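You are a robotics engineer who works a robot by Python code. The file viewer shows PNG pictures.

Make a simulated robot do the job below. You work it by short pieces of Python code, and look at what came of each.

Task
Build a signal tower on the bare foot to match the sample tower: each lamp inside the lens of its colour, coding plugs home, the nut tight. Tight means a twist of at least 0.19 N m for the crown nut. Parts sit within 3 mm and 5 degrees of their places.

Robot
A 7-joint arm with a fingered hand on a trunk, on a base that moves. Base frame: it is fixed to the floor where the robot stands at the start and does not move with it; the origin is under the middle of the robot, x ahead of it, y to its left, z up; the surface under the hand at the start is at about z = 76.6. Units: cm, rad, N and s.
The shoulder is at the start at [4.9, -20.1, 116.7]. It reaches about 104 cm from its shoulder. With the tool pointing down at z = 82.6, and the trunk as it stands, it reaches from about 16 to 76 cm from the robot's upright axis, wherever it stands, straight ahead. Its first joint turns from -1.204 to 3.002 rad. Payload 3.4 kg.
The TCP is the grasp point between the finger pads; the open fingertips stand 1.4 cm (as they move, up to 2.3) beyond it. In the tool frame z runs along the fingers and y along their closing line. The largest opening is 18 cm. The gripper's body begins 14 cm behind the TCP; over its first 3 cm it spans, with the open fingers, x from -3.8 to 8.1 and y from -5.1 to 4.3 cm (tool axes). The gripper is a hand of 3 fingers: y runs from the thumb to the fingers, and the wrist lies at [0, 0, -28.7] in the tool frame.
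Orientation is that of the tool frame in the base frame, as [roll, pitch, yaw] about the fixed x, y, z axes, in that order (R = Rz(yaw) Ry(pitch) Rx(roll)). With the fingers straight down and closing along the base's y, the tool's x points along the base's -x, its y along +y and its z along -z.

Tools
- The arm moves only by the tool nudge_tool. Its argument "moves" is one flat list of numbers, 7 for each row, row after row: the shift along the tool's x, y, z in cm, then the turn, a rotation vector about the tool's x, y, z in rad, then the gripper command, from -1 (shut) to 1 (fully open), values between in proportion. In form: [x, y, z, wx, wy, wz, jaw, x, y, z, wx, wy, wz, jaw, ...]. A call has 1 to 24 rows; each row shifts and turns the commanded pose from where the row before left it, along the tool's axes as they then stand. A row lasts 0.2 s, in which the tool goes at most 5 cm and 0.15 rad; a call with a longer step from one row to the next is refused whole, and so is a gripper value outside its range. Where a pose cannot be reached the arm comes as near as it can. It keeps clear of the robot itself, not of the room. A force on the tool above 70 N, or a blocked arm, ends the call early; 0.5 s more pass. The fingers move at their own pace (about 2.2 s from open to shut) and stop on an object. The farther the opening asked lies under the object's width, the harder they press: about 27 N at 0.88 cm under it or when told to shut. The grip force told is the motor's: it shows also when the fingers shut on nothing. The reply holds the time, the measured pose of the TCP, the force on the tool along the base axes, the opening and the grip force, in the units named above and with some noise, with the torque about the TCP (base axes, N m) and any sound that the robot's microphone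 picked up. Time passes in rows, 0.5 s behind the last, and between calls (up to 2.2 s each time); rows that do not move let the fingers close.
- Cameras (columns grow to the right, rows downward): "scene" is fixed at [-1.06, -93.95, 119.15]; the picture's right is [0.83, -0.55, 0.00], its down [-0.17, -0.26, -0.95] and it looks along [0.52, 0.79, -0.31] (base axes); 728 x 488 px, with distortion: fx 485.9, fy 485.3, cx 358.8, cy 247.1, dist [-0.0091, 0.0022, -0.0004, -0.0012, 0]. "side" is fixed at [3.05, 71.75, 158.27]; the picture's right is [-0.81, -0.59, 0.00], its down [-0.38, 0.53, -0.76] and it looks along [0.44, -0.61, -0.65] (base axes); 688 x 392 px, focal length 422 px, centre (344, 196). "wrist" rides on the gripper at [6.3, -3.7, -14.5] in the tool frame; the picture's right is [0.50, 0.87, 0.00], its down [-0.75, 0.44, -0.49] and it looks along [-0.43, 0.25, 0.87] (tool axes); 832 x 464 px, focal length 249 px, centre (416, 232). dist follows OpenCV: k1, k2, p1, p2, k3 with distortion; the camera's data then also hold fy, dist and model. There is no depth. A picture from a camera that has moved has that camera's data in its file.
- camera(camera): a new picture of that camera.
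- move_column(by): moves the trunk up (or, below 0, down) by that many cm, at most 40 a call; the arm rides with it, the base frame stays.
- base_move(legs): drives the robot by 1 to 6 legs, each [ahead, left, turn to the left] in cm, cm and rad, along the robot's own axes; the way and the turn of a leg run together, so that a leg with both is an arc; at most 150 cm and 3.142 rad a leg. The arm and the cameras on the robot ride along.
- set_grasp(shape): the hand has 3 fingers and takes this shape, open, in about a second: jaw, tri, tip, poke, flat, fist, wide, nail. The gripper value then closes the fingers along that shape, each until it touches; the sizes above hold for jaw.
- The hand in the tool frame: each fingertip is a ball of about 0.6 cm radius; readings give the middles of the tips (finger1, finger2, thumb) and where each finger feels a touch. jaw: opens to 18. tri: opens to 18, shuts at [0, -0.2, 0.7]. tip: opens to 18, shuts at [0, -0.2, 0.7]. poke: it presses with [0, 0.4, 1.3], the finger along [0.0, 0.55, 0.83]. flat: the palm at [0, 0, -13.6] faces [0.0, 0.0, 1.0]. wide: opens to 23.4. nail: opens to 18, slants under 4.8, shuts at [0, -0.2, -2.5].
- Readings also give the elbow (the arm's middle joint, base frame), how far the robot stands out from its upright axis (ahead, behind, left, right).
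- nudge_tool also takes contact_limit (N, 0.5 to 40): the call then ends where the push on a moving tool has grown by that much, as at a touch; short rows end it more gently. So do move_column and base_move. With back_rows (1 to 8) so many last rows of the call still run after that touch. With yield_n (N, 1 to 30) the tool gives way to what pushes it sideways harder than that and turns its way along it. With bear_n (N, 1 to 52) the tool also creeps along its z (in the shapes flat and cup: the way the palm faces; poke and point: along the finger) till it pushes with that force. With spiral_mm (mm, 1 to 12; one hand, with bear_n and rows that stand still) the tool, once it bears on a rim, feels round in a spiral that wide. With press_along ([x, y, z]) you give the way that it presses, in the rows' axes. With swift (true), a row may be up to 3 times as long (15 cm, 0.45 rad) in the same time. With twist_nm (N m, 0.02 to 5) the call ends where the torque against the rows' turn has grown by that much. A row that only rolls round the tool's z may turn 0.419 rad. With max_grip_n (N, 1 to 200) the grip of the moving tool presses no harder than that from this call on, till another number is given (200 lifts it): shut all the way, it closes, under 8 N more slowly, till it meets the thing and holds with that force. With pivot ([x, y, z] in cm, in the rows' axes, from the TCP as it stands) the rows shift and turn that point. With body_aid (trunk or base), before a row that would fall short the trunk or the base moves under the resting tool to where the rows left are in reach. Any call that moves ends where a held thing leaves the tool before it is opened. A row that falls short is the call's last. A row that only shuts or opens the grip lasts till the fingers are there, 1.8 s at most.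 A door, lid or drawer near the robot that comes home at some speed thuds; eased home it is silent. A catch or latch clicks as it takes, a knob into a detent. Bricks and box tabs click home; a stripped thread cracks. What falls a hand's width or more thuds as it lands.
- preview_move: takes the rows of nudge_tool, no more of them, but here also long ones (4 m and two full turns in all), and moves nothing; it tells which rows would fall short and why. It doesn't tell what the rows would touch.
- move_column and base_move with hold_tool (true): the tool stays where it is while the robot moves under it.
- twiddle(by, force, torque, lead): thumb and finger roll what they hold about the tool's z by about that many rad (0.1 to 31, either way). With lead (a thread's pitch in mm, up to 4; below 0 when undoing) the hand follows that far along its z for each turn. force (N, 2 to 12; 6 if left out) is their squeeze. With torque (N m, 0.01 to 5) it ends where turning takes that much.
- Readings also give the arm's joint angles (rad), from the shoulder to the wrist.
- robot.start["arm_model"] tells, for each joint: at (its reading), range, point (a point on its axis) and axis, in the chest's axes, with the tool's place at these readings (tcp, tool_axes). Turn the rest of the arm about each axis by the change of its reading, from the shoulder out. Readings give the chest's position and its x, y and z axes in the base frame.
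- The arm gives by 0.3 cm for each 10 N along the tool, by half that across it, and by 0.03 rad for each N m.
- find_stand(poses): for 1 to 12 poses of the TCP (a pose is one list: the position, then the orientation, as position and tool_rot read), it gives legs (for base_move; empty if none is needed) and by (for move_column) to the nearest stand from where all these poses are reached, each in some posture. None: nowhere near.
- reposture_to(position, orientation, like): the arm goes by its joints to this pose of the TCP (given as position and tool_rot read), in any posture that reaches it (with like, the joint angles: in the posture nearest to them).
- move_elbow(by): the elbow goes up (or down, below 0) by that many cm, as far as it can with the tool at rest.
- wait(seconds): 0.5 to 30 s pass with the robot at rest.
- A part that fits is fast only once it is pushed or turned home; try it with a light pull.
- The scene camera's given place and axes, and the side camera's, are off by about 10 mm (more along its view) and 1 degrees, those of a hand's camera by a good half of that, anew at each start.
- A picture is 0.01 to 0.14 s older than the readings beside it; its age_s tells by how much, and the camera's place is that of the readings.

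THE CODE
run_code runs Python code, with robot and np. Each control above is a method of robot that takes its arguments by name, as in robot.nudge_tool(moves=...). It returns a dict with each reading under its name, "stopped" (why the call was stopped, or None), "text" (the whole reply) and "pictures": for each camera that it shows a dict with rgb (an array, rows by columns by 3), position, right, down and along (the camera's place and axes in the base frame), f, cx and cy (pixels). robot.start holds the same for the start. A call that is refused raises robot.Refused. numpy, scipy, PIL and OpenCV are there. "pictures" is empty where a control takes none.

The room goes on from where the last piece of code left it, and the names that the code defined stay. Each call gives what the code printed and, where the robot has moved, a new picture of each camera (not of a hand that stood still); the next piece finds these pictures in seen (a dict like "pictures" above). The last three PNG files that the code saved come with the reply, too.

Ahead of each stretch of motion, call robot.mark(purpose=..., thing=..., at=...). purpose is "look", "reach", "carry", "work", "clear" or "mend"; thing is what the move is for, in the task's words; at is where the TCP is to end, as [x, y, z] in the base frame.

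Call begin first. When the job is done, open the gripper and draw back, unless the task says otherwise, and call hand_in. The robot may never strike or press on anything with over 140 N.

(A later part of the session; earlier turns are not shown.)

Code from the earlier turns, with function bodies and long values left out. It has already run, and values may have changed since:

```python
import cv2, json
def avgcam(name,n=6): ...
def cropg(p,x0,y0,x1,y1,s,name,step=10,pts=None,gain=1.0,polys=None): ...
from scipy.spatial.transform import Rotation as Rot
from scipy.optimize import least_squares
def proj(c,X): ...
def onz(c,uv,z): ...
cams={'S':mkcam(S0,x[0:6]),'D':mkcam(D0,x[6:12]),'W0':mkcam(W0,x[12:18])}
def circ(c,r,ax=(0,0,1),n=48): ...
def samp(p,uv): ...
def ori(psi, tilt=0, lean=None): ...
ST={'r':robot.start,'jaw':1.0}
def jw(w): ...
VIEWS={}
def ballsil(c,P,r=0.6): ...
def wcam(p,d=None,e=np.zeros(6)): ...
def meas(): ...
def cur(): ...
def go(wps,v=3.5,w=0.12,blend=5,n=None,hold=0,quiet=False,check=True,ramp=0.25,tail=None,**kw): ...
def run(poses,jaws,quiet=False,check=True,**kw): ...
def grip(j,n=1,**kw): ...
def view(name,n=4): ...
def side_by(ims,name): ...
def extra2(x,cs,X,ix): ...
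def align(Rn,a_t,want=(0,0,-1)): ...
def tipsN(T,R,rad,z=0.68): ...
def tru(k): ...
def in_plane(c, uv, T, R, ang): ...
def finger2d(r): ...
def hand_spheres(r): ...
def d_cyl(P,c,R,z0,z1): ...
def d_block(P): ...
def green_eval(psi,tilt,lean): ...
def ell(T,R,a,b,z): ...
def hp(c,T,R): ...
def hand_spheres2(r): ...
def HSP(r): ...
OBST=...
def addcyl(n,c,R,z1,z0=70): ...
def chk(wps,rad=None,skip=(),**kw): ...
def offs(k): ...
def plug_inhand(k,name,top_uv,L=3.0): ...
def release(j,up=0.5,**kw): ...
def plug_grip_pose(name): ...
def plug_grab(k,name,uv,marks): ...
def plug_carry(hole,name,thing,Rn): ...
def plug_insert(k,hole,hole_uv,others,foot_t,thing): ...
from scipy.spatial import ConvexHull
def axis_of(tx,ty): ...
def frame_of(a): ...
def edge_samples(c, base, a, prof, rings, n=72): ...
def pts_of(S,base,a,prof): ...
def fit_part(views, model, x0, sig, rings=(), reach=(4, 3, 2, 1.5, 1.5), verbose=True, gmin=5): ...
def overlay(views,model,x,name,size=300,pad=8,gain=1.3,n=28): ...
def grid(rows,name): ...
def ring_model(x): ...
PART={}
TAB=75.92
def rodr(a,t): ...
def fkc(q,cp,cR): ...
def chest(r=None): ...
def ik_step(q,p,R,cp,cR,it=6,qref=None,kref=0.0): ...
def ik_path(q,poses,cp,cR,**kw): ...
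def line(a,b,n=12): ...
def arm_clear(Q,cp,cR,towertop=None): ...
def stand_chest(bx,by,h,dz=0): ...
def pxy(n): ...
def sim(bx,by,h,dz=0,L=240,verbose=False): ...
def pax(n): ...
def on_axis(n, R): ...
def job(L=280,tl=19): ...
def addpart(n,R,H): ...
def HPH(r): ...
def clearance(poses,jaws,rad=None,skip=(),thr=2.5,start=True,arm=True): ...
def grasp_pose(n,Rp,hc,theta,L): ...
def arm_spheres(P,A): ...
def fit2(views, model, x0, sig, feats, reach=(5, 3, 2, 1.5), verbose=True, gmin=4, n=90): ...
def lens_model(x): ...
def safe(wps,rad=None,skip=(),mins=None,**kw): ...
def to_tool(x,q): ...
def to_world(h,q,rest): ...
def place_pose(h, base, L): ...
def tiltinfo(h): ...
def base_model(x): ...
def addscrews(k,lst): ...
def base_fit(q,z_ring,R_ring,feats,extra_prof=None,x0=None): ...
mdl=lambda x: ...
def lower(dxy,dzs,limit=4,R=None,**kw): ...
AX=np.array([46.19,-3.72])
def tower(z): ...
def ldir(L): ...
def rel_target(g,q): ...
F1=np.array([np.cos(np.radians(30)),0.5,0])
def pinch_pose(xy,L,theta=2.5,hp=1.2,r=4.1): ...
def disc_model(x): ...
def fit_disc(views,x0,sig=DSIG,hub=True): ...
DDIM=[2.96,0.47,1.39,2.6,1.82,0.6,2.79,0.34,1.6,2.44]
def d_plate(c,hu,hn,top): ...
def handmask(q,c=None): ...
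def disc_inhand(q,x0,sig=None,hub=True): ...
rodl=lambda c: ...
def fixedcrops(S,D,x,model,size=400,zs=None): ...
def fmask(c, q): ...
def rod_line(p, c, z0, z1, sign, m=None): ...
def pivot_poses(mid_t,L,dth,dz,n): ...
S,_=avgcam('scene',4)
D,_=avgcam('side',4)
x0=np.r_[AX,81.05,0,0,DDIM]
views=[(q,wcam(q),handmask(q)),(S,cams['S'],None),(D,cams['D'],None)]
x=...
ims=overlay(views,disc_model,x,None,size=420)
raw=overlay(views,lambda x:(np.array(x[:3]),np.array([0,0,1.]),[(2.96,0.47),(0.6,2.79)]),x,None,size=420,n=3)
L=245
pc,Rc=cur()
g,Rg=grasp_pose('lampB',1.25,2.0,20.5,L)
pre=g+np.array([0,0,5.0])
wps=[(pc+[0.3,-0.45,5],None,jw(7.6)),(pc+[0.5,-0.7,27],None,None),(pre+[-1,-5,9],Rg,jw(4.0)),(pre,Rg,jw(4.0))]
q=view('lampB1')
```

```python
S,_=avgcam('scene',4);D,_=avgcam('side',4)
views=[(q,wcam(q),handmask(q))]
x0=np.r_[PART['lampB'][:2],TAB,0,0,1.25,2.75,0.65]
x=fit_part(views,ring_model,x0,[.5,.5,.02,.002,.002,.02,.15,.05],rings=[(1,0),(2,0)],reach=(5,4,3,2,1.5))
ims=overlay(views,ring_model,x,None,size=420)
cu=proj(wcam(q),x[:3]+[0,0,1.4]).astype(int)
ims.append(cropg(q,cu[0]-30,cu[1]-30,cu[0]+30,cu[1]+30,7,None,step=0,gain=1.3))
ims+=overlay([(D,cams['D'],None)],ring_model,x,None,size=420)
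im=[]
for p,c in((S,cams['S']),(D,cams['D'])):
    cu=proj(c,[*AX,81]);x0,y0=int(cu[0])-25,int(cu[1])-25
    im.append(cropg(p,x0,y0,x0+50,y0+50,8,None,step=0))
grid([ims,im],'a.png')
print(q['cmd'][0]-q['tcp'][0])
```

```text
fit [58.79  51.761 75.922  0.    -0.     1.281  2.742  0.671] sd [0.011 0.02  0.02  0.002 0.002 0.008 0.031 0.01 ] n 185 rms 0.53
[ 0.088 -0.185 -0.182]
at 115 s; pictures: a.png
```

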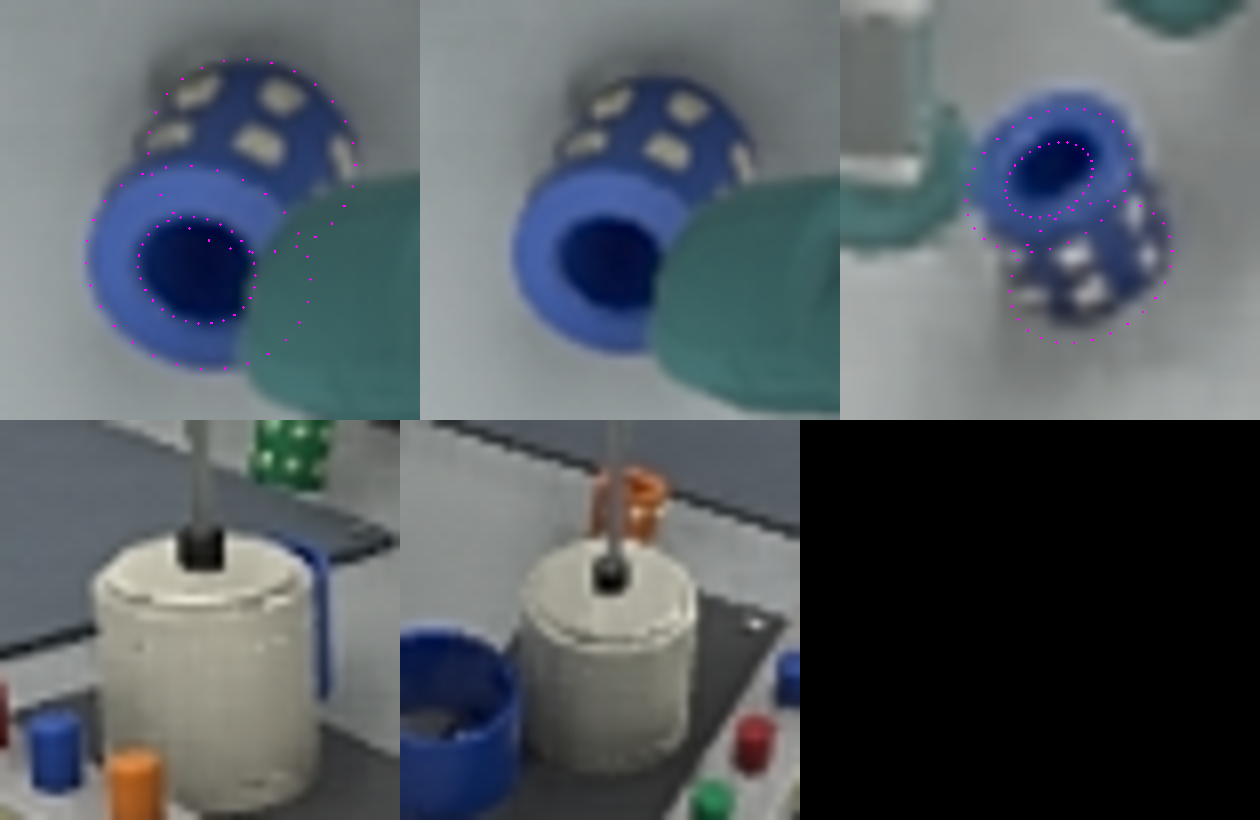

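```python
PART['lampB'][:2]=x[:2]+[0.05,-0.03];addpart('lampB',1.25,2.75)
g,Rg=grasp_pose('lampB',1.25,2.0,20.5,L);gt=rel_target(g,q);gt[2]=g[2]-0.1
print(g,gt)
wps=[(gt+[0,0,2.5],Rg,None),(gt,Rg,None)]
chk([(g+[0,0,2.5],Rg,None),(g,Rg,None)],v=1.5)
r=go(wps,v=1.5,blend=1)
q=view('lampB2');views=[(q,wcam(q),handmask(q))]
x=fit_part(views,ring_model,x,[.3,.3,.1,.002,.002,.02,.03,.02],rings=[(1,0),(2,0)],reach=(4,3,2,1.5))
H=to_tool(x,q);ctr=H[0]+H[1]*(0.7-H[0][2])/H[1][2];print('centre',ctr,'h',(0.7-H[0][2])/H[1][2],tiltinfo(H))
overlay(views,ring_model,x,'a.png',size=500,pad=25)
```

```text
[58.74  51.456 78.581] [58.828 51.271 78.481]
clear 5 {'table': (0.43, 5, 0), 'lampB': (0.73, 5, 0), 'arm': {'rod': (9.5, 4), 'sample': (15.8, 4)}, 'ik': (0.0, 'J2', 0.63)}
clock: 117.3 | position: [58.77, 51.19, 78.5] | tool_rot: [-2.961, 0.308, -1.459] | contact_force: [0.8, -1.2, -0.1] | torque: [0.03, 0.0, 0.0] | grip_width: 4.02 | grip_force: 0.1 | fingertips: [[2.31, 1.28, 0.73], [-2.16, 1.32, 0.67], [-0.02, -2.59, 0.68]] | joint angles: [1.473, 0.234, -1.791, 1.183, -1.672, 0.932, 1.216] | STOP: None
rows 5 meas-goal [-0.058 -0.081  0.019] [-0.03  0.23 -0.17] cmd-goal [-0.014 -0.004 -0.013] [ 0.02 -0.01  0.01]
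fit [58.799 51.687 75.876 -0.001 -0.001  1.29   2.71   0.674] sd [0.015 0.062 0.081 0.002 0.002 0.008 0.019 0.008] n 236 rms 0.62
centre [-0.291  0.045  0.7  ] h 2.0479146200345633 tilt 20.3 toward tool angle 29, base [0.33 0.39 2.62]
at 117 s; pictures: scene, wrist, side, a.png
```

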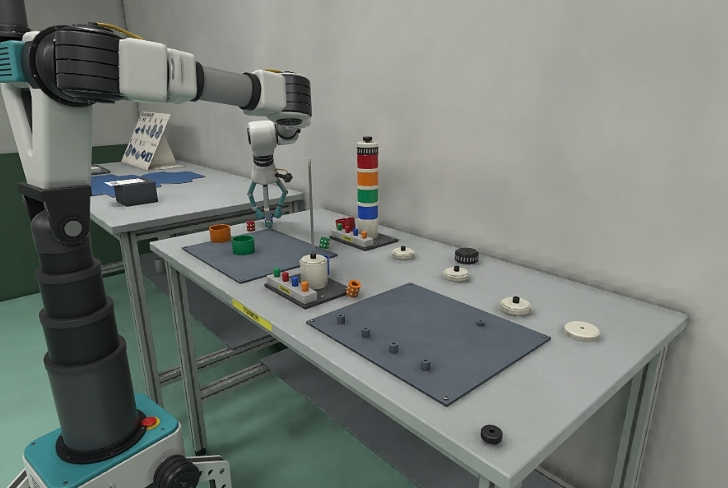

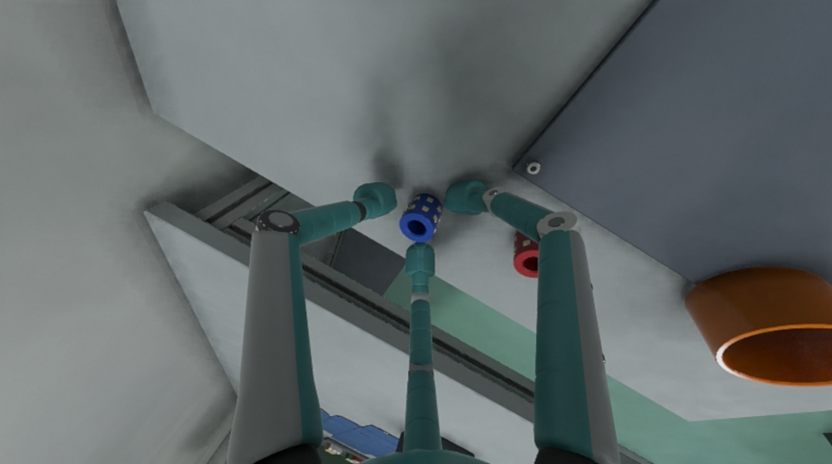

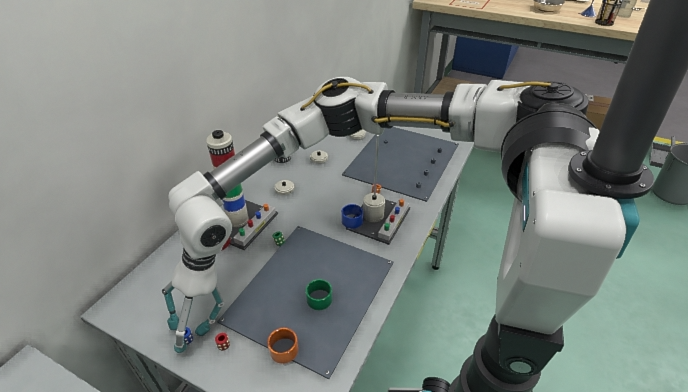

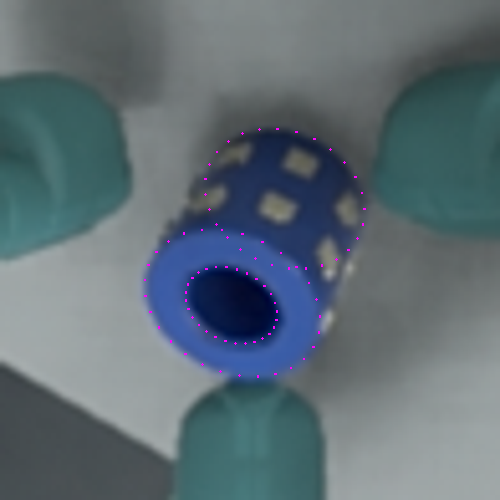

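```python
pc,Rc=cur();want=-0.06*F1+np.array([0,0.03,0.7]);d=Rc@(ctr-want);d[2]=0;print(d)
r=run([(pc+d,Rc),(pc+d,Rc),(pc+d,Rc)],[ST['jaw'],ST['jaw'],-1],check=False,max_grip_n=5)
def lamp_inhand(name,x0,sig=None):
    q=view(name);views=[(q,wcam(q),handmask(q))]
    x=fit_part(views,ring_model,x0,sig or [.3,.3,.15,.1,.1,.005,.02,.01],rings=[(1,0),(2,0)],reach=(4,3,2,1.5))
    H=to_tool(x,q);ctr=H[0]+H[1]*(0.7-H[0][2])/H[1][2];print('centre',ctr,'h',(0.7-H[0][2])/H[1][2],tiltinfo(H))
    return q,x,H,views
LDIM=[1.29,2.72,0.672]
q,x,H,views=lamp_inhand('lampB3',np.r_[x[:5],LDIM])
overlay(views,ring_model,x,'a.png',size=500,pad=25)
```

```text
[-0.071  0.224  0.   ]
clock: 119.2 | position: [58.83, 51.63, 78.44] | tool_rot: [-2.961, 0.308, -1.459] | contact_force: [0.6, 0.7, -0.1] | mean force: [0.02, -0.2, -0.05] | torque: [-0.04, -0.04, 0.02] | grip_width: 2.51 | grip_force: 5.0 | fingertips: [[1.66, 0.87, 0.74], [-1.42, 0.72, 0.71], [0.03, -1.77, 0.75]] | touch: [[1.2, 0.72, 0.79], [-1.12, 0.63, 0.6], [0.05, -1.36, 0.63]] | joint angles: [1.473, 0.227, -1.789, 1.178, -1.672, 0.932, 1.216] | STOP: None
rows 3 meas-goal [ 0.087  0.139 -0.028] [-0.05  0.24 -0.18] cmd-goal [-0.026  0.003  0.018] [-0.03 -0.01 -0.03]
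fit [59.018 52.005 75.898 -0.022 -0.048  1.289  2.72   0.678] sd [0.017 0.049 0.062 0.007 0.006 0.005 0.019 0.007] n 160 rms 0.61
centre [-0.061 -0.051  0.7  ] h 1.9158829178329329 tilt 17.3 toward tool angle 29, base [0.44 0.23 2.53]
at 119 s; pictures: scene, wrist, side, a.png
```

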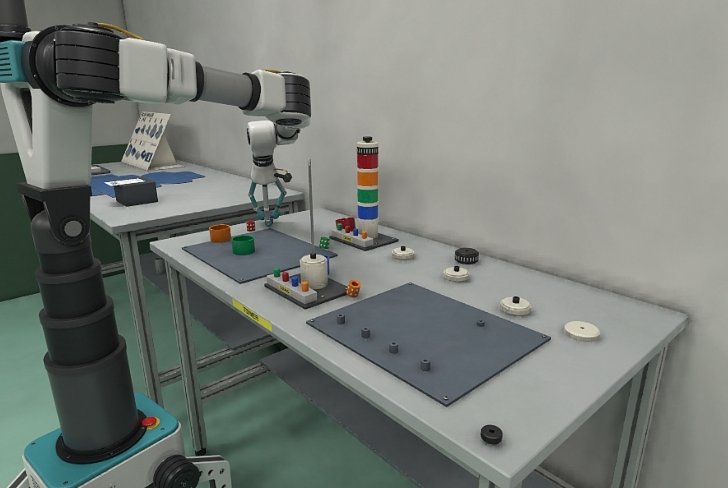

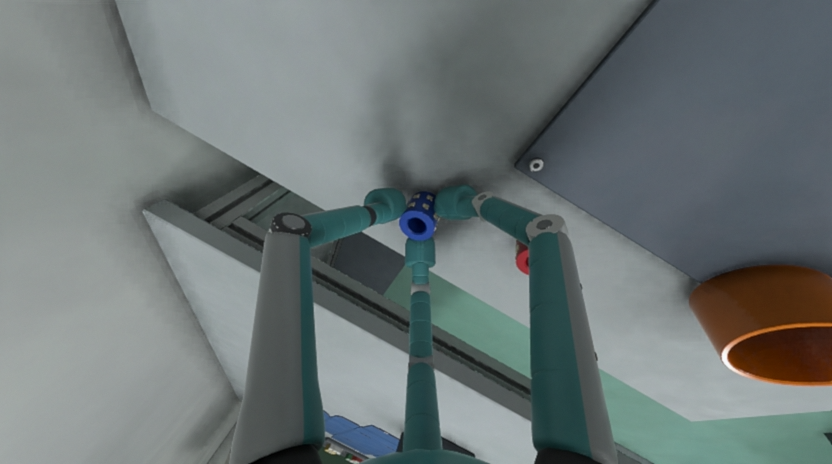

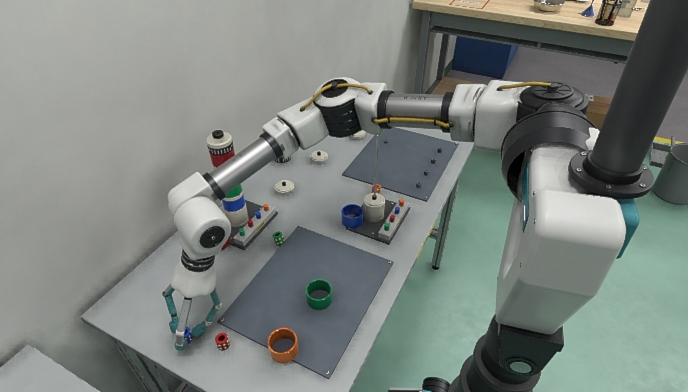

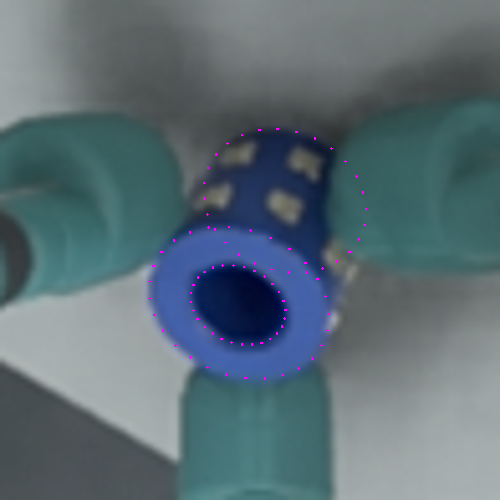

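```python
OBST.pop('lampB',None)
def lean_pose(H,base,L,th):
    # tool leaning th deg toward L (across-tilt of the part is taken out), the part's base at base
    a=np.array(H[1]);R0=align(ori(L-150),a,(0,0,1));t0=np.degrees(np.arccos(-R0[2,2]));l=-R0[:,2]*[1,1,0];l/=np.linalg.norm(l)
    R=Rot.from_rotvec(np.array([-l[1],l[0],0])*np.radians(th-t0)).as_matrix()@R0
    return np.array(base,float)-R@H[0],R
pc,Rc=cur()
for Lp in (260,275,290,305):
    p1,R1=place_pose(H,[*AX,105.4],Lp)
    wps=[(pc+[0,0,7],None,None),(p1+[2.5,9,3],R1,None),(p1+[0,0,2],R1,None),(p1,R1,None)]
    print(Lp);chk(wps,rad=1.8,v=4.5,blend=4)
    for th in (18,19,20):
        p2,R2=lean_pose(H,[*AX,82.85],Lp,th);p3,_=lean_pose(H,[*AX,95],Lp,th)
        chk(wps+[(p3,R2,None),(p2,R2,None)],rad=1.8,v=4.5,blend=0.5)
```

```text
260
clear 21 {'rod': (2.17, 21, 0), 'table': (0.65, 0, 0), 'arm': {'rod': (9.6, 0), 'sample': (15.9, 0)}, 'ik': (0.0, 'J6', 0.28)}
clear 29 {'rod': (0.36, 26, 20), 'table': (0.65, 0, 0), 'tower': (0.74, 29, 0), 'arm': {'rod': (7.9, 28), 'sample': (15.9, 0)}, 'ik': (0.0, 'J6', 0.29)}
clear 29 {'rod': (0.65, 29, 20), 'table': (0.65, 0, 0), 'tower': (0.7, 29, 0), 'arm': {'rod': (8.1, 28), 'sample': (15.9, 0)}, 'ik': (0.0, 'J6', 0.29)}
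clear 29 {'rod': (0.79, 23, 2), 'table': (0.65, 0, 0), 'tower': (0.67, 29, 0), 'arm': {'rod': (8.4, 28), 'sample': (15.9, 0)}, 'ik': (0.0, 'J6', 0.29)}
275
clear 21 {'rod': (2.17, 21, 0), 'table': (0.65, 0, 0), 'arm': {'rod': (9.6, 0), 'sample': (15.9, 0)}, 'ik': (0.0, 'J6', 0.24)}
clear 29 {'rod': (0.36, 26, 20), 'table': (0.65, 0, 0), 'tower': (0.74, 29, 0), 'arm': {'rod': (7.8, 28), 'sample': (15.9, 0)}, 'ik': (0.0, 'J6', 0.25)}
clear 29 {'rod': (0.65, 29, 20), 'table': (0.65, 0, 0), 'tower': (0.7, 29, 0), 'arm': {'rod': (8.0, 28), 'sample': (15.9, 0)}, 'ik': (0.0, 'J6', 0.25)}
clear 29 {'rod': (0.79, 23, 2), 'table': (0.65, 0, 0), 'tower': (0.67, 29, 0), 'arm': {'rod': (8.3, 28), 'sample': (15.9, 0)}, 'ik': (0.0, 'J6', 0.25)}
290
clear 22 {'rod': (2.17, 22, 0), 'table': (0.65, 0, 0), 'arm': {'rod': (9.6, 0), 'sample': (15.9, 6)}, 'ik': (0.0, 'J6', 0.2)}
clear 29 {'rod': (0.36, 26, 20), 'table': (0.65, 0, 0), 'tower': (0.74, 29, 0), 'arm': {'rod': (7.7, 28), 'sample': (15.9, 7)}, 'ik': (0.0, 'J6', 0.2)}
clear 29 {'rod': (0.65, 29, 20), 'table': (0.65, 0, 0), 'tower': (0.7, 29, 0), 'arm': {'rod': (7.9, 28), 'sample': (15.9, 7)}, 'ik': (0.0, 'J6', 0.2)}
clear 29 {'rod': (0.79, 23, 2), 'table': (0.65, 0, 0), 'tower': (0.67, 29, 0), 'arm': {'rod': (8.2, 28), 'sample': (15.9, 7)}, 'ik': (0.0, 'J6', 0.2)}
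305
clear 22 {'rod': (2.17, 22, 0), 'table': (0.65, 0, 0), 'arm': {'rod': (9.6, 0), 'sample': (15.2, 7)}, 'ik': (0.0, 'J6', 0.14)}
clear 29 {'rod': (0.36, 26, 20), 'table': (0.65, 0, 0), 'tower': (0.74, 29, 0), 'arm': {'rod': (7.7, 28), 'sample': (15.3, 8)}, 'ik': (0.0, 'J6', 0.14)}
clear 29 {'rod': (0.65, 29, 20), 'table': (0.65, 0, 0), 'tower': (0.7, 29, 0), 'arm': {'rod': (7.9, 28), 'sample': (15.3, 8)}, 'ik': (0.0, 'J6', 0.14)}
clear 29 {'rod': (0.79, 23, 2), 'table': (0.65, 0, 0), 'tower': (0.67, 29, 0), 'arm': {'rod': (8.2, 28), 'sample': (15.3, 8)}, 'ik': (0.0, 'J6', 0.14)}
at 119 s; pictures: none, as the robot has not moved
```

```python
Lp=280;pc,Rc=cur()
p1,R1=place_pose(H,[*AX,105.5],Lp)
wps=[(pc+[0,0,7],None,None),(p1+[2.5,9,3],R1,None),(p1+[0,0,2],R1,None),(p1,R1,None)]
safe(wps,rad=1.8,v=4.5,blend=4)
pf,_=place_pose(H,[*AX,82.85],Lp)
robot.mark(purpose='carry',thing='blue lamp',at=[float(v) for v in pf])
r=go(wps,v=4.5,blend=4)
H0=H;q0={'tcp':meas()}
q,x,H,views=lamp_inhand('lampB4',to_world(H0,q0,LDIM))
S,_=avgcam('scene',4);D,_=avgcam('side',4)
grid([overlay(views,ring_model,x,None,size=400,pad=25)+fixedcrops(S,D,x,ring_model)],'a.png')
```

```text
clear 21 {'rod': (2.25, 21, 0), 'table': (0.65, 0, 0), 'arm': {'rod': (9.6, 0), 'sample': (15.9, 0)}, 'ik': (0.0, 'J6', 0.23)}
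clock: 124.4 | position: [46.29, -4.04, 108.16] | tool_rot: [-2.995, 0.263, -0.85] | contact_force: [-0.1, -0.1, 0.6] | torque: [-0.02, 0.0, 0.0] | grip_width: 2.51 | grip_force: 4.7 | fingertips: [[1.48, 0.92, 0.75], [-1.51, 0.8, 0.7], [0.09, -1.87, 0.62]] | touch: [[1.2, 0.69, 0.74], [-1.15, 0.55, 0.64], [0.0, -1.34, 0.63]] | joint angles: [1.85, 1.627, -1.471, 1.92, -1.192, 1.754, -0.023] | STOP: None
rows 21 meas-goal [ 0.062 -0.039  0.099] [-0.17  0.26  0.23] cmd-goal [ 0.097 -0.03  -0.017] [-0.03  0.03  0.06]
fit [ 46.274  -3.775 105.694   0.009  -0.014   1.291   2.71    0.683] sd [0.035 0.037 0.064 0.005 0.007 0.005 0.019 0.007] n 167 rms 0.59
centre [-0.002 -0.057  0.7  ] h 1.805856535023102 tilt 16.3 toward tool angle 30, base [0.44 0.19 2.43]
at 124 s; pictures: scene, wrist, side, a.png
```

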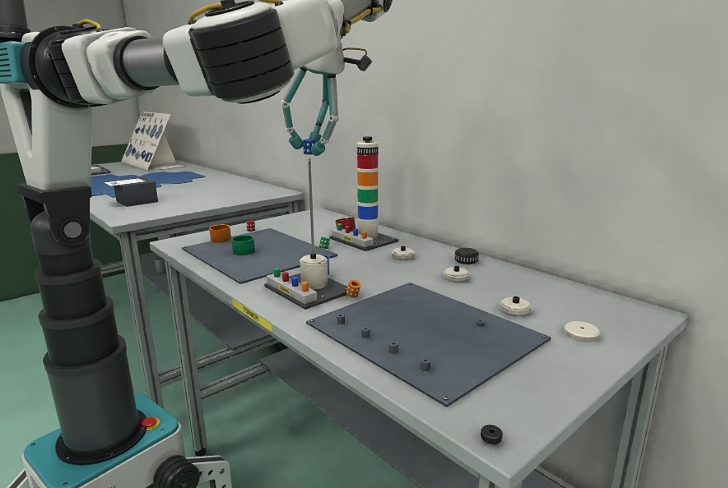

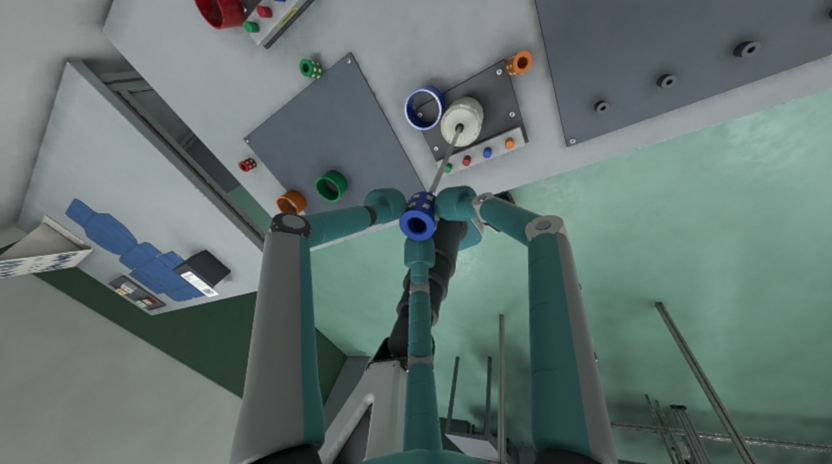

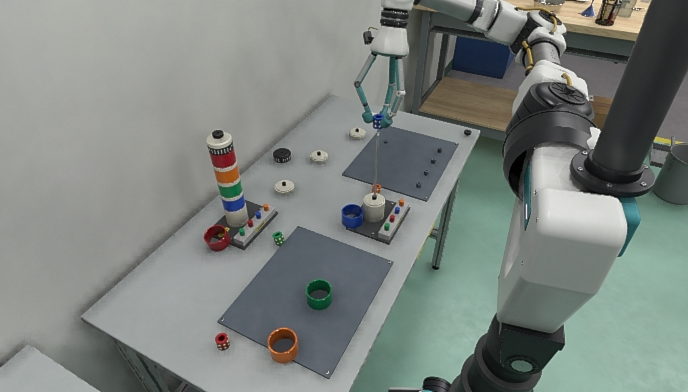

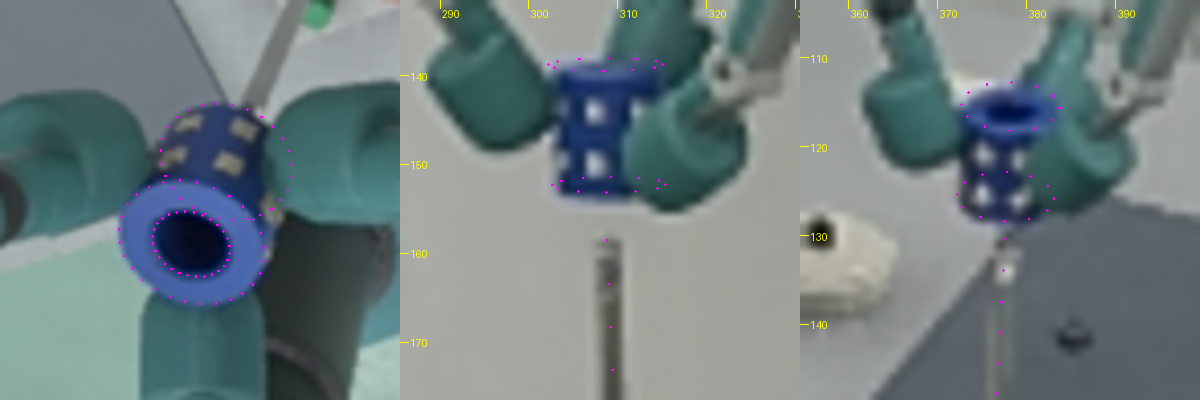

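```python
pc,Rc=cur();print('cmd base',pc+Rc@H[0])
xy=(pc+Rc@H[0])[:2]+[-0.07,0.04]
p2,R2=lean_pose(H,[*xy,101.0],Lp,17.3);p3,R3=lean_pose(H,[*xy,96],Lp,19);p4,R4=lean_pose(H,[*xy,84.75],Lp,19)
wps=[(p2,R2,None),(p3,R3,None),(p4,R4,None)]
safe(wps,rad=1.8,v=2.0,blend=1)
r=lower(np.array([-0.07,0.04]),[0.5,1.0,1.5,2.0],limit=3)
if not r['stopped']:
    r=go(wps,v=2.0,blend=1)
q0={'tcp':meas()}
q,x,H,views=lamp_inhand('lampB5',to_world(H,q0,LDIM))
S,_=avgcam('scene',4);D,_=avgcam('side',4)
grid([overlay(views,ring_model,x,None,size=400,pad=25)+fixedcrops(S,D,x,ring_model,zs=84.5)],'a.png')
```

```text
cmd base [ 46.319  -3.76  105.579]
clear 14 {'rod': (0.64, 11, 20), 'arm': {'rod': (9.2, 13), 'sample': (37.3, 13)}, 'ik': (0.0, 'J6', 0.26)}
clock: 125.8 | position: [46.25, -3.87, 106.17] | tool_rot: [-2.995, 0.265, -0.85] | contact_force: [-0.6, 0.0, -0.4] | torque: [0.0, 0.0, 0.01] | grip_width: 2.5 | grip_force: 5.0 | fingertips: [[1.59, 0.87, 0.7], [-1.38, 0.89, 0.69], [0.09, -1.87, 0.62]] | touch: [[1.17, 0.73, 0.8], [-0.89, 0.6, 0.53], [0.0, -1.41, 0.62]] | joint angles: [1.819, 1.642, -1.492, 1.937, -1.21, 1.705, -0.038] | STOP: None
rows 4 meas-goal [-0.005  0.121  0.126] [-0.05  0.3   0.17] cmd-goal [-0.015 -0.     0.014] [ 0.02 -0.04  0.03]
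clock: 128.8 | position: [46.19, -4.15, 87.17] | tool_rot: [-2.97, 0.287, -0.846] | contact_force: [-0.3, -0.6, -0.1] | torque: [0.01, 0.0, 0.02] | grip_width: 2.5 | grip_force: 4.9 | fingertips: [[1.44, 0.98, 0.74], [-1.59, 0.8, 0.71], [0.09, -1.87, 0.62]] | touch: [[1.19, 0.67, 0.8], [-1.08, 0.61, 0.64], [-0.03, -1.42, 0.56]] | joint angles: [1.536, 1.695, -1.744, 1.951, -1.339, 1.215, -0.229] | STOP: None
rows 13 meas-goal [-0.073 -0.087 -0.036] [ 0.11 -0.11  0.08] cmd-goal [ 0.02  -0.004 -0.01 ] [-0.01  0.03 -0.04]
fit [46.186 -3.771 84.682 -0.008 -0.063  1.287  2.718  0.694] sd [0.034 0.038 0.062 0.005 0.007 0.005 0.019 0.007] n 173 rms 0.6
centre [-0.018 -0.041  0.7  ] h 1.8419057051177277 tilt 15.7 toward tool angle 26, base [0.43 0.18 2.47]
at 129 s; pictures: scene, wrist, side, a.png
```

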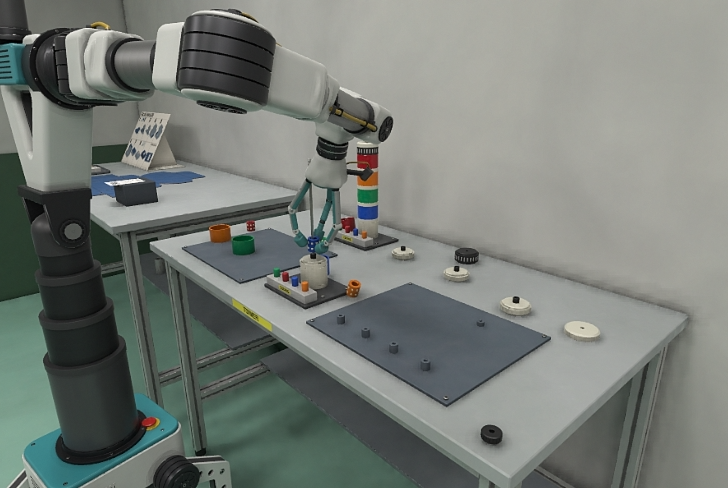

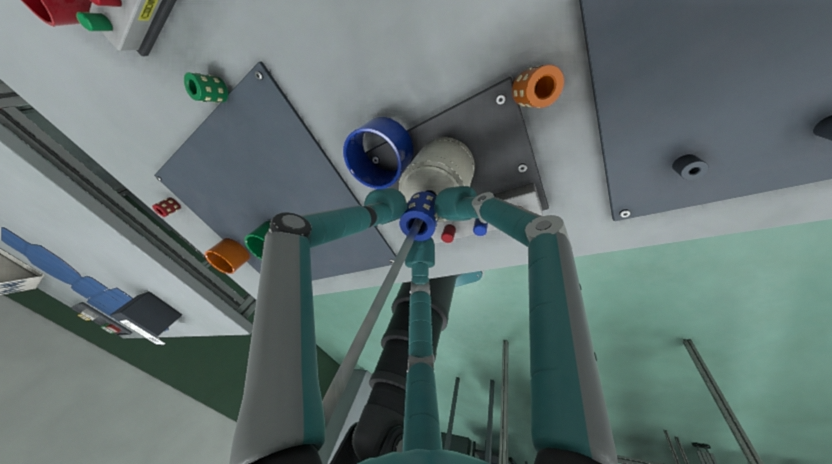

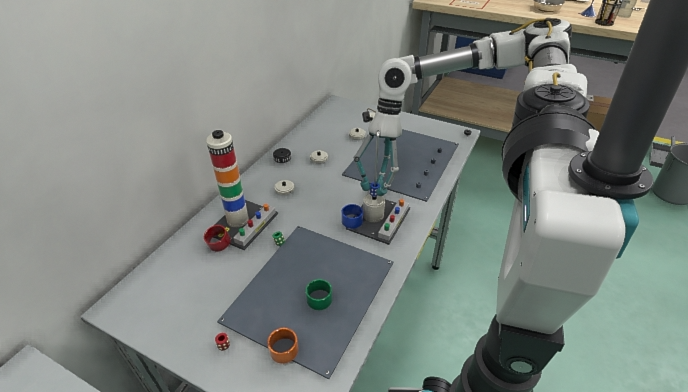

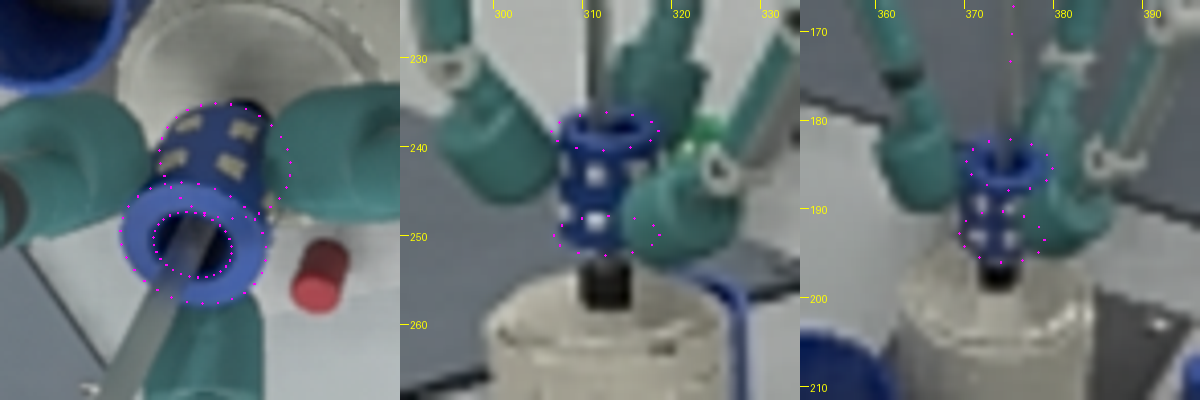

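```python
def handmask_c(q,c,shape):
    T,R=q['tcp'];m=np.zeros(shape[:2],np.uint8)
    for i in range(3):
        C,Rr,tag=HSP(float(np.hypot(*q['tips'][i,:2])))
        for P,rr,t in zip(C,Rr,tag):
            if t not in(i,10+i): continue
            cv2.fillConvexPoly(m,np.clip(ballsil(c,T+R@P,rr+0.1),-3000,3000).round().astype(np.int32),1)
    return m
def partmask(c,model,x,shape,grow=1):
    b,a,pr=model(x);uv=np.concatenate([proj(c,circ(b+h*a,r_,a,36)) for r_,h in pr]);m=np.zeros(shape[:2],np.uint8)
    cv2.fillConvexPoly(m,uv[ConvexHull(uv).vertices].round().astype(np.int32),1);return cv2.dilate(m,np.ones((2*grow+1,)*2,np.uint8))
cw=wcam(q);mk=handmask(q)|partmask(cw,ring_model,x,q['rgb'].shape,2)
xd=fit2([(q,cw,mk)],disc_model,np.r_[AX,81.03,0,0,DDIM],[.3,.3,.15,.005,.005]+[.01]*10,[(6,'in',1,0),(1,'edge',-1,0),(1,'edge',1,0),('sil',0,1),(3,'out',1,0)],reach=(2.5,1.5,1.2))
for nm,p,c,z0,z1 in (('W',q,cw,88.2,91),('S',S,cams['S'],88.5,92),('D',D,cams['D'],89,93)):
    o,n,w=rod_line(p,c,z0,z1,1);print(nm,'rod off %.3f'%o,n.round(2),w,'lamp base off %.3f'%((x[:3]-np.r_[AX,0])@n),'disc %.3f'%((xd[:3]-np.r_[AX,0])@n))
for nm,p,c in (('S',S,cams['S']),('D',D,cams['D'])):
    o,n,w=rod_line(p,c,83.05,83.6,1);print(nm,'hub',o,w)
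fv=[(S,cams['S'],None),(D,cams['D'],None)]
xf=fit2(fv,ring_model,x,[.2,.2,.2,.003,.003,.003,.01,.003],[(1,'edge',0,0),(2,'out',0,0)],reach=(1.5,1.2,1))
grid([overlay([(q,cw,None)],disc_model,xd,None,size=500)+overlay(fv,ring_model,xf,None,size=400)],'a.png')
```

```text
fit [46.097 -3.58  80.853  0.003  0.001  2.929  0.47   1.4    2.6    1.81   0.595  2.79   0.34   1.6    2.473] sd [0.036 0.046 0.106 0.005 0.005 0.009 0.01  0.01  0.01  0.01  0.01  0.01  0.01  0.01  0.009] n 104 rms 1.1
W rod off 0.012 [0.68 0.74 0.  ] 0.72 lamp base off -0.040 disc 0.040
S rod off -0.007 [ 0.89 -0.46  0.  ] 0.48 lamp base off 0.019 disc -0.147
D rod off 0.212 [-0.87 -0.5   0.  ] 0.96 lamp base off 0.029 disc 0.012
S hub -0.07005639877523373 1.24
D hub -0.0066041693693845455 1.2
fit [46.266 -3.72  84.732 -0.008 -0.063  1.287  2.719  0.694] sd [0.052 0.056 0.034 0.003 0.003 0.003 0.01  0.003] n 368 rms 0.28
at 129 s; pictures: a.png
```

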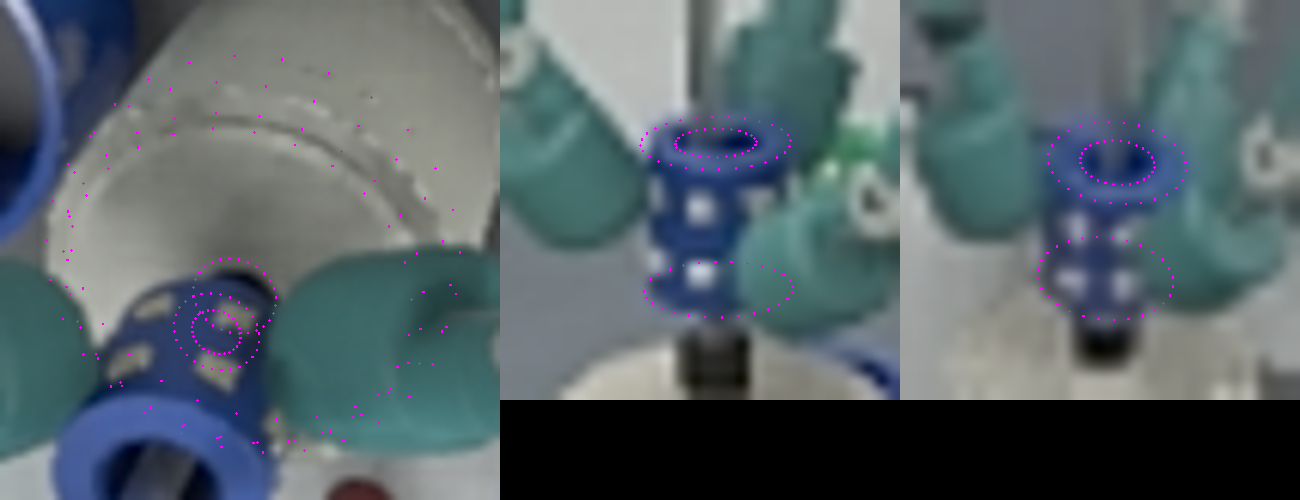

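```python
r=lower(np.array([-0.04,0.11]),[0.35,0.6,0.8,1.0,1.2,1.45,1.7,1.9,2.1],limit=3)
q0={'tcp':meas()};print('base',q0['tcp'][0]+q0['tcp'][1]@H[0])
q,x,H2,views=lamp_inhand('lampB6',to_world(H,q0,LDIM))
S,_=avgcam('scene',4);D,_=avgcam('side',4)
grid([overlay(views,ring_model,x,None,size=400,pad=25)+fixedcrops(S,D,x,ring_model,zs=84)],'a.png')
```

```text
clock: 130.7 | position: [46.26, -3.78, 86.24] | tool_rot: [-2.97, 0.285, -0.846] | contact_force: [-0.1, 0.2, 1.3] | torque: [0.0, -0.03, -0.02] | grip_width: 2.68 | grip_force: 5.4 | fingertips: [[1.47, 0.88, 0.62], [-1.35, 0.81, 0.69], [0.09, -1.87, 0.62]] | touch: [[1.22, 0.71, 0.82], [-1.12, 0.61, 0.6], [-0.03, -1.36, 0.52]] | joint angles: [1.517, 1.684, -1.754, 1.946, -1.346, 1.187, -0.23] | stopped in row 7: the force on the tool changed by as much as was asked; the commanded pose now lies on the row's line, as far along as the tool got | STOP: stopped in row 7: the force on the tool changed by as much as was asked; the commanded pose now lies on the row's line, as far along as the tool got
rows 9 meas-goal [0.016 0.178 1.143] [ 0.03 -0.22  0.12] cmd-goal [-0.006  0.016  1.077] [-0.01 -0.05  0.17]
base [46.259 -3.404 83.752]
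fit [46.212 -3.414 83.835  0.036 -0.043  1.288  2.718  0.698] sd [0.035 0.04  0.064 0.005 0.007 0.005 0.019 0.007] n 160 rms 0.65
centre [-0.019 -0.086  0.7  ] h 1.7654358982796108 tilt 16.3 toward tool angle 36, base [0.38 0.21 2.39]
at 131 s; pictures: scene, wrist, side, a.png
```

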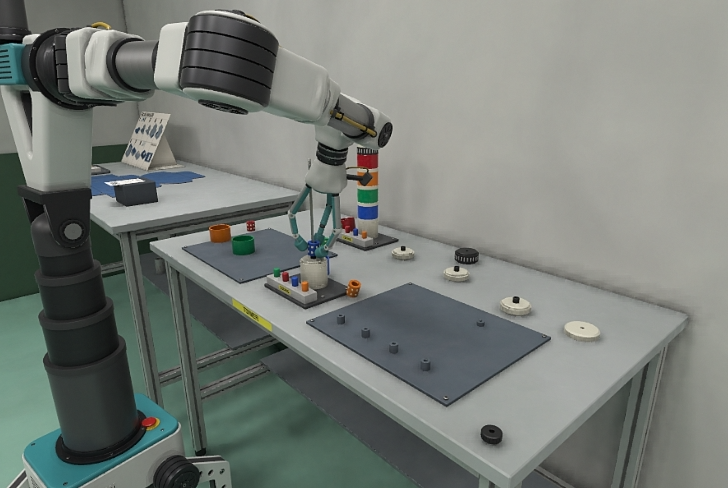

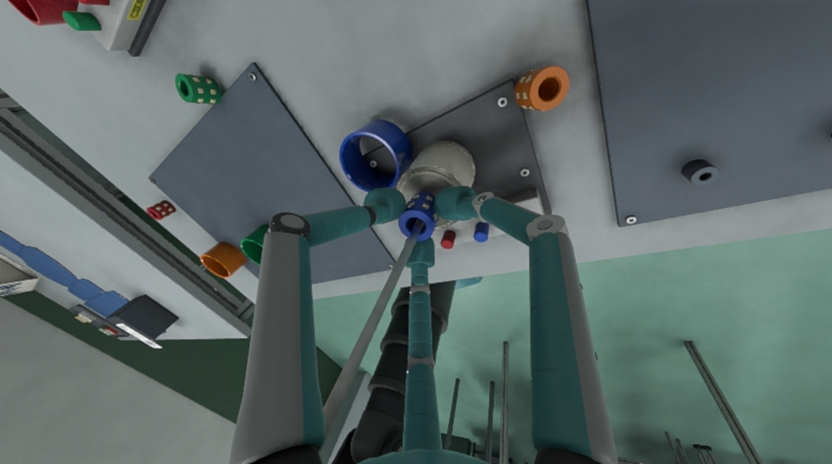

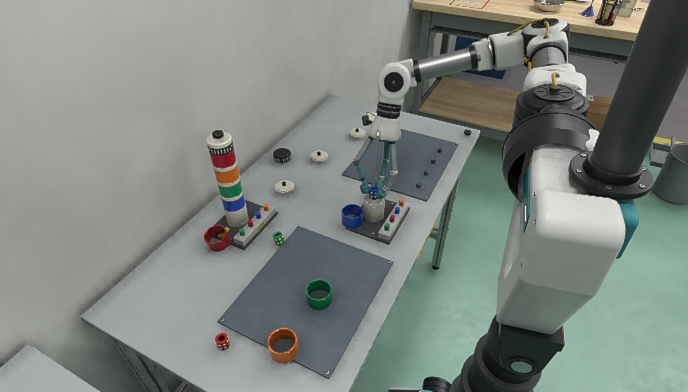

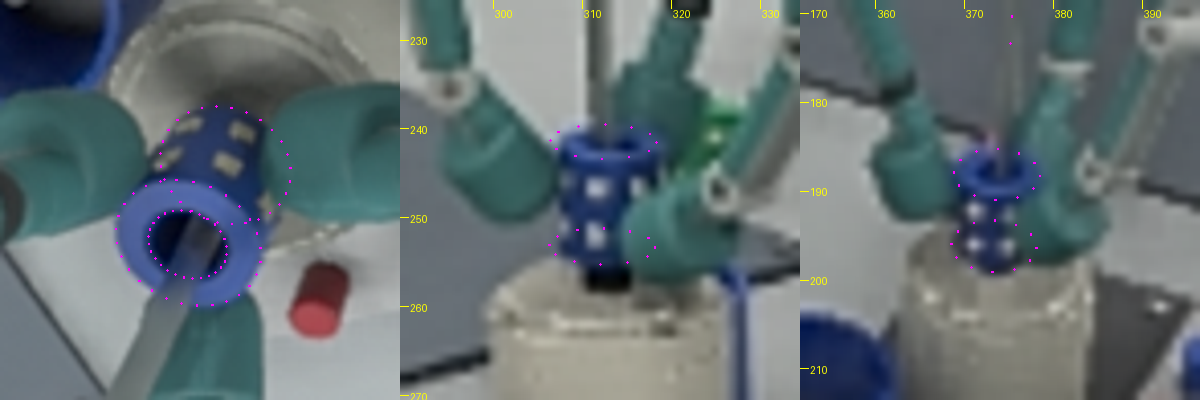

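```python
def offs(q,x,S,D,zb):
    cw=wcam(q);mk=handmask(q)|partmask(cw,ring_model,x,q['rgb'].shape,2)
    xd=fit2([(q,cw,mk)],disc_model,np.r_[AX+(x[:2]-AX)*0.5,zb,0,0,DDIM],[.3,.3,.05,.005,.005]+[.005]*10,[(6,'in',1,0),(1,'edge',-1,0),(1,'edge',1,0),('sil',0,1)],reach=(2.5,1.5,1.2))
    o,n,w=rod_line(q,cw,x[2]+3.4,x[2]+6,1);print('W rod off %.3f'%o,n.round(2),w,'lamp base off %.3f'%((x[:3]-np.r_[AX,0])@n),'disc %.3f'%((xd[:3]-np.r_[AX,0])@n), 'lamp-disc',x[:3]-xd[:3])
    return xd
xd=offs(q,x,S,D,81.03)
q5=VIEWS['lampB5']
# hand's real shift between the two views, from fixed things in the wrist pictures
def shift_between(qa,qb,pts,hw=14):
    ca,cb=wcam(qa),wcam(qb);A=[];b=[]
    obs=[]
    for P in pts:
        ua,ub=proj(ca,P),proj(cb,P)
        ta=cv2.getRectSubPix(qa['f32'].astype(np.float32),(2*hw+1,)*2,tuple(map(float,ua)));tb=cv2.getRectSubPix(qb['f32'].astype(np.float32),(2*hw+1,)*2,tuple(map(float,ub)))
        W=np.eye(2,3,dtype=np.float32)
        try: cc,W=cv2.findTransformECC(ta.mean(2),tb.mean(2),W,cv2.MOTION_AFFINE,(3,100,1e-5),None,3)
        except Exception as e: continue
        o=ub+W@[hw,hw,1]-hw;obs.append((P,o,cc))
    f=lambda e:np.concatenate([(proj(wcam(qb,e=e),P)-o)/0.2 for P,o,cc in obs]+[e[3:]/0.002])
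    s=least_squares(f,np.zeros(6));print('res',np.abs(s.fun[:-3]*0.2).max().round(2),[round(c,2) for _,_,c in obs]);return qb['tcp'][0]+s.x[:3]-qa['tcp'][0],np.degrees(s.x[3:])
c5=wcam(q5)
pts=[onz(c5,uv,z) for uv,z in (((500,99),76.8),((522,168),76.8),((625,214),76.6),((690,167),77.5),((545,87),78.8),((260,76),76.6),((200,86),78.5),((481,229),80.4))]
print(shift_between(q5,q,pts),'cmd shift',q['cmd'][0]-q5['cmd'][0],'meas shift',q['tcp'][0]-q5['tcp'][0])
cw=wcam(q);cu=proj(cw,x[:3]+[0,0,1.5]).astype(int)
side_by([cropg(q5,cu[0]-45,cu[1]-50,cu[0]+45,cu[1]+60,6,None,gain=1.3),cropg(q,cu[0]-45,cu[1]-50,cu[0]+45,cu[1]+60,6,None,gain=1.3)],'a.png')
```

```text
fit [46.183 -3.408 80.951  0.001  0.002  2.95   0.47   1.392  2.6    1.817  0.6    2.79   0.34   1.6    2.447] sd [0.022 0.025 0.045 0.005 0.005 0.005 0.005 0.005 0.005 0.005 0.005 0.005 0.005 0.005 0.005] n 79 rms 1.18
W rod off -0.112 [0.66 0.76 0.  ] 0.66 lamp base off 0.245 disc 0.232 lamp-disc [ 0.028 -0.006  2.884]
res 1.8 [0.97, 0.97, 0.97, 0.99, 0.98, 0.95, 0.96, 0.94]
(array([ 0.043,  0.183, -0.956]), array([0.088, 0.2  , 0.017])) cmd shift [-0.046  0.126 -1.023] meas shift [ 0.07  0.37 -0.93]
at 131 s; pictures: a.png
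```

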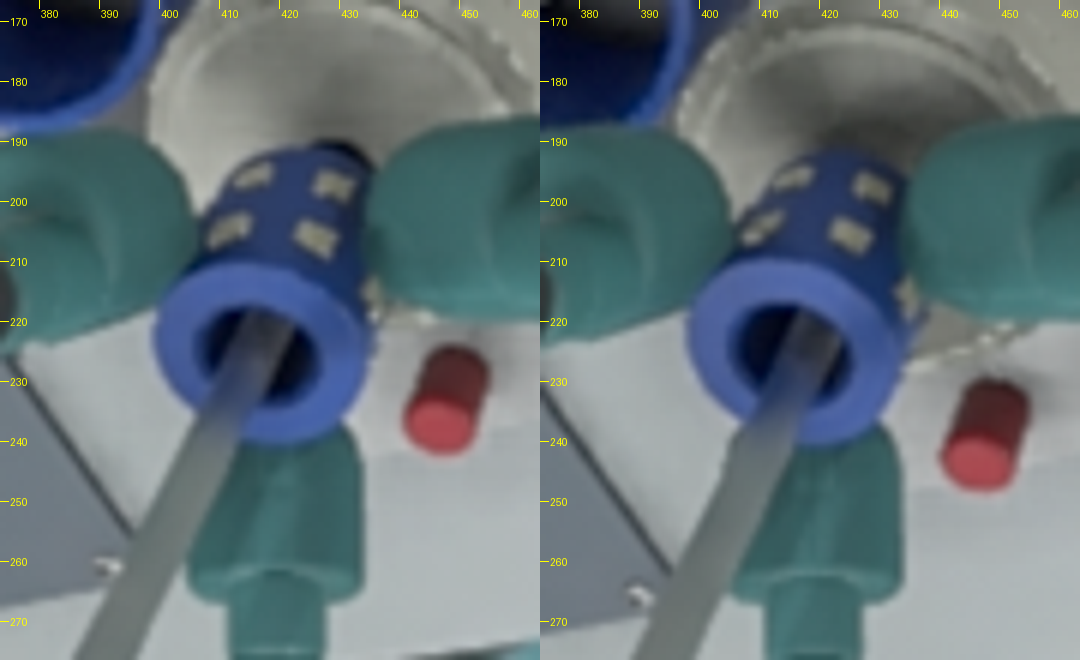

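```python
def rod_edges(p,c,z0,z1,c0=0.,rr=0.26,span=0.5,verbose=False):
    zs=np.linspace(z0,z1,60);d=np.r_[AX,0]-c['C'];d[2]=0;d/=np.linalg.norm(d);n=np.array([d[1],-d[0],0]);s=np.arange(-1.2,1.201,0.01)
    P=np.c_[np.tile(AX,(60,1)),zs][:,None,:]+s[None,:,None]*n;col=samp(p,proj(c,P));g=np.sqrt(np.linalg.norm(col[:,6:]-col[:,:-6],axis=2)).mean(0);ss=s[3:-3]
    k=int(round(rr/0.01));sc=g[:-2*k]+g[2*k:];cc=ss[k:-k];sc=np.where(np.abs(cc-c0)<span,sc,0);c1=cc[sc.argmax()]
    e=[]
    for sg in(-1,1):
        m=np.abs(ss-(c1+sg*rr))<0.09;w=np.clip(g[m]-0.8*g[m].max(),0,None);e.append((w*ss[m]).sum()/w.sum())
    return (e[0]+e[1])/2,n,e[1]-e[0]
for nm,qq,xx in (('5',q5,None),('6',q,x)):
    cw=wcam(qq)
    for z0,z1 in ((86.8,88),(88,90),(90,92),(92,93.5)):
        o,n,w=rod_edges(qq,cw,z0+(0.9 if nm=='5' else 0),z1+(0.9 if nm=='5' else 0));print(nm,z0,'rod off %.3f w %.2f'%(o,w))
print('lamp 6 base',(x[:3]-np.r_[AX,0])@n,'top',(x[:3]+2.72*axis_of(x[3],x[4])-np.r_[AX,0])@n)
side_by([cropg(S,296,232,330,266,16,None,gain=1.2),cropg(D,358,178,392,212,16,None,gain=1.2)],'a.png')
```

```text
5 86.8 rod off -0.131 w 0.57
5 88 rod off -0.134 w 0.57
5 90 rod off -0.130 w 0.53
5 92 rod off -0.128 w 0.55
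6 86.8 rod off 0.052 w 0.58
6 88 rod off 0.046 w 0.58
6 90 rod off 0.045 w 0.54
6 92 rod off 0.041 w 0.54
lamp 6 base 0.24538826427801808 top 0.2219879859341477
at 131 s; pictures: a.png
```

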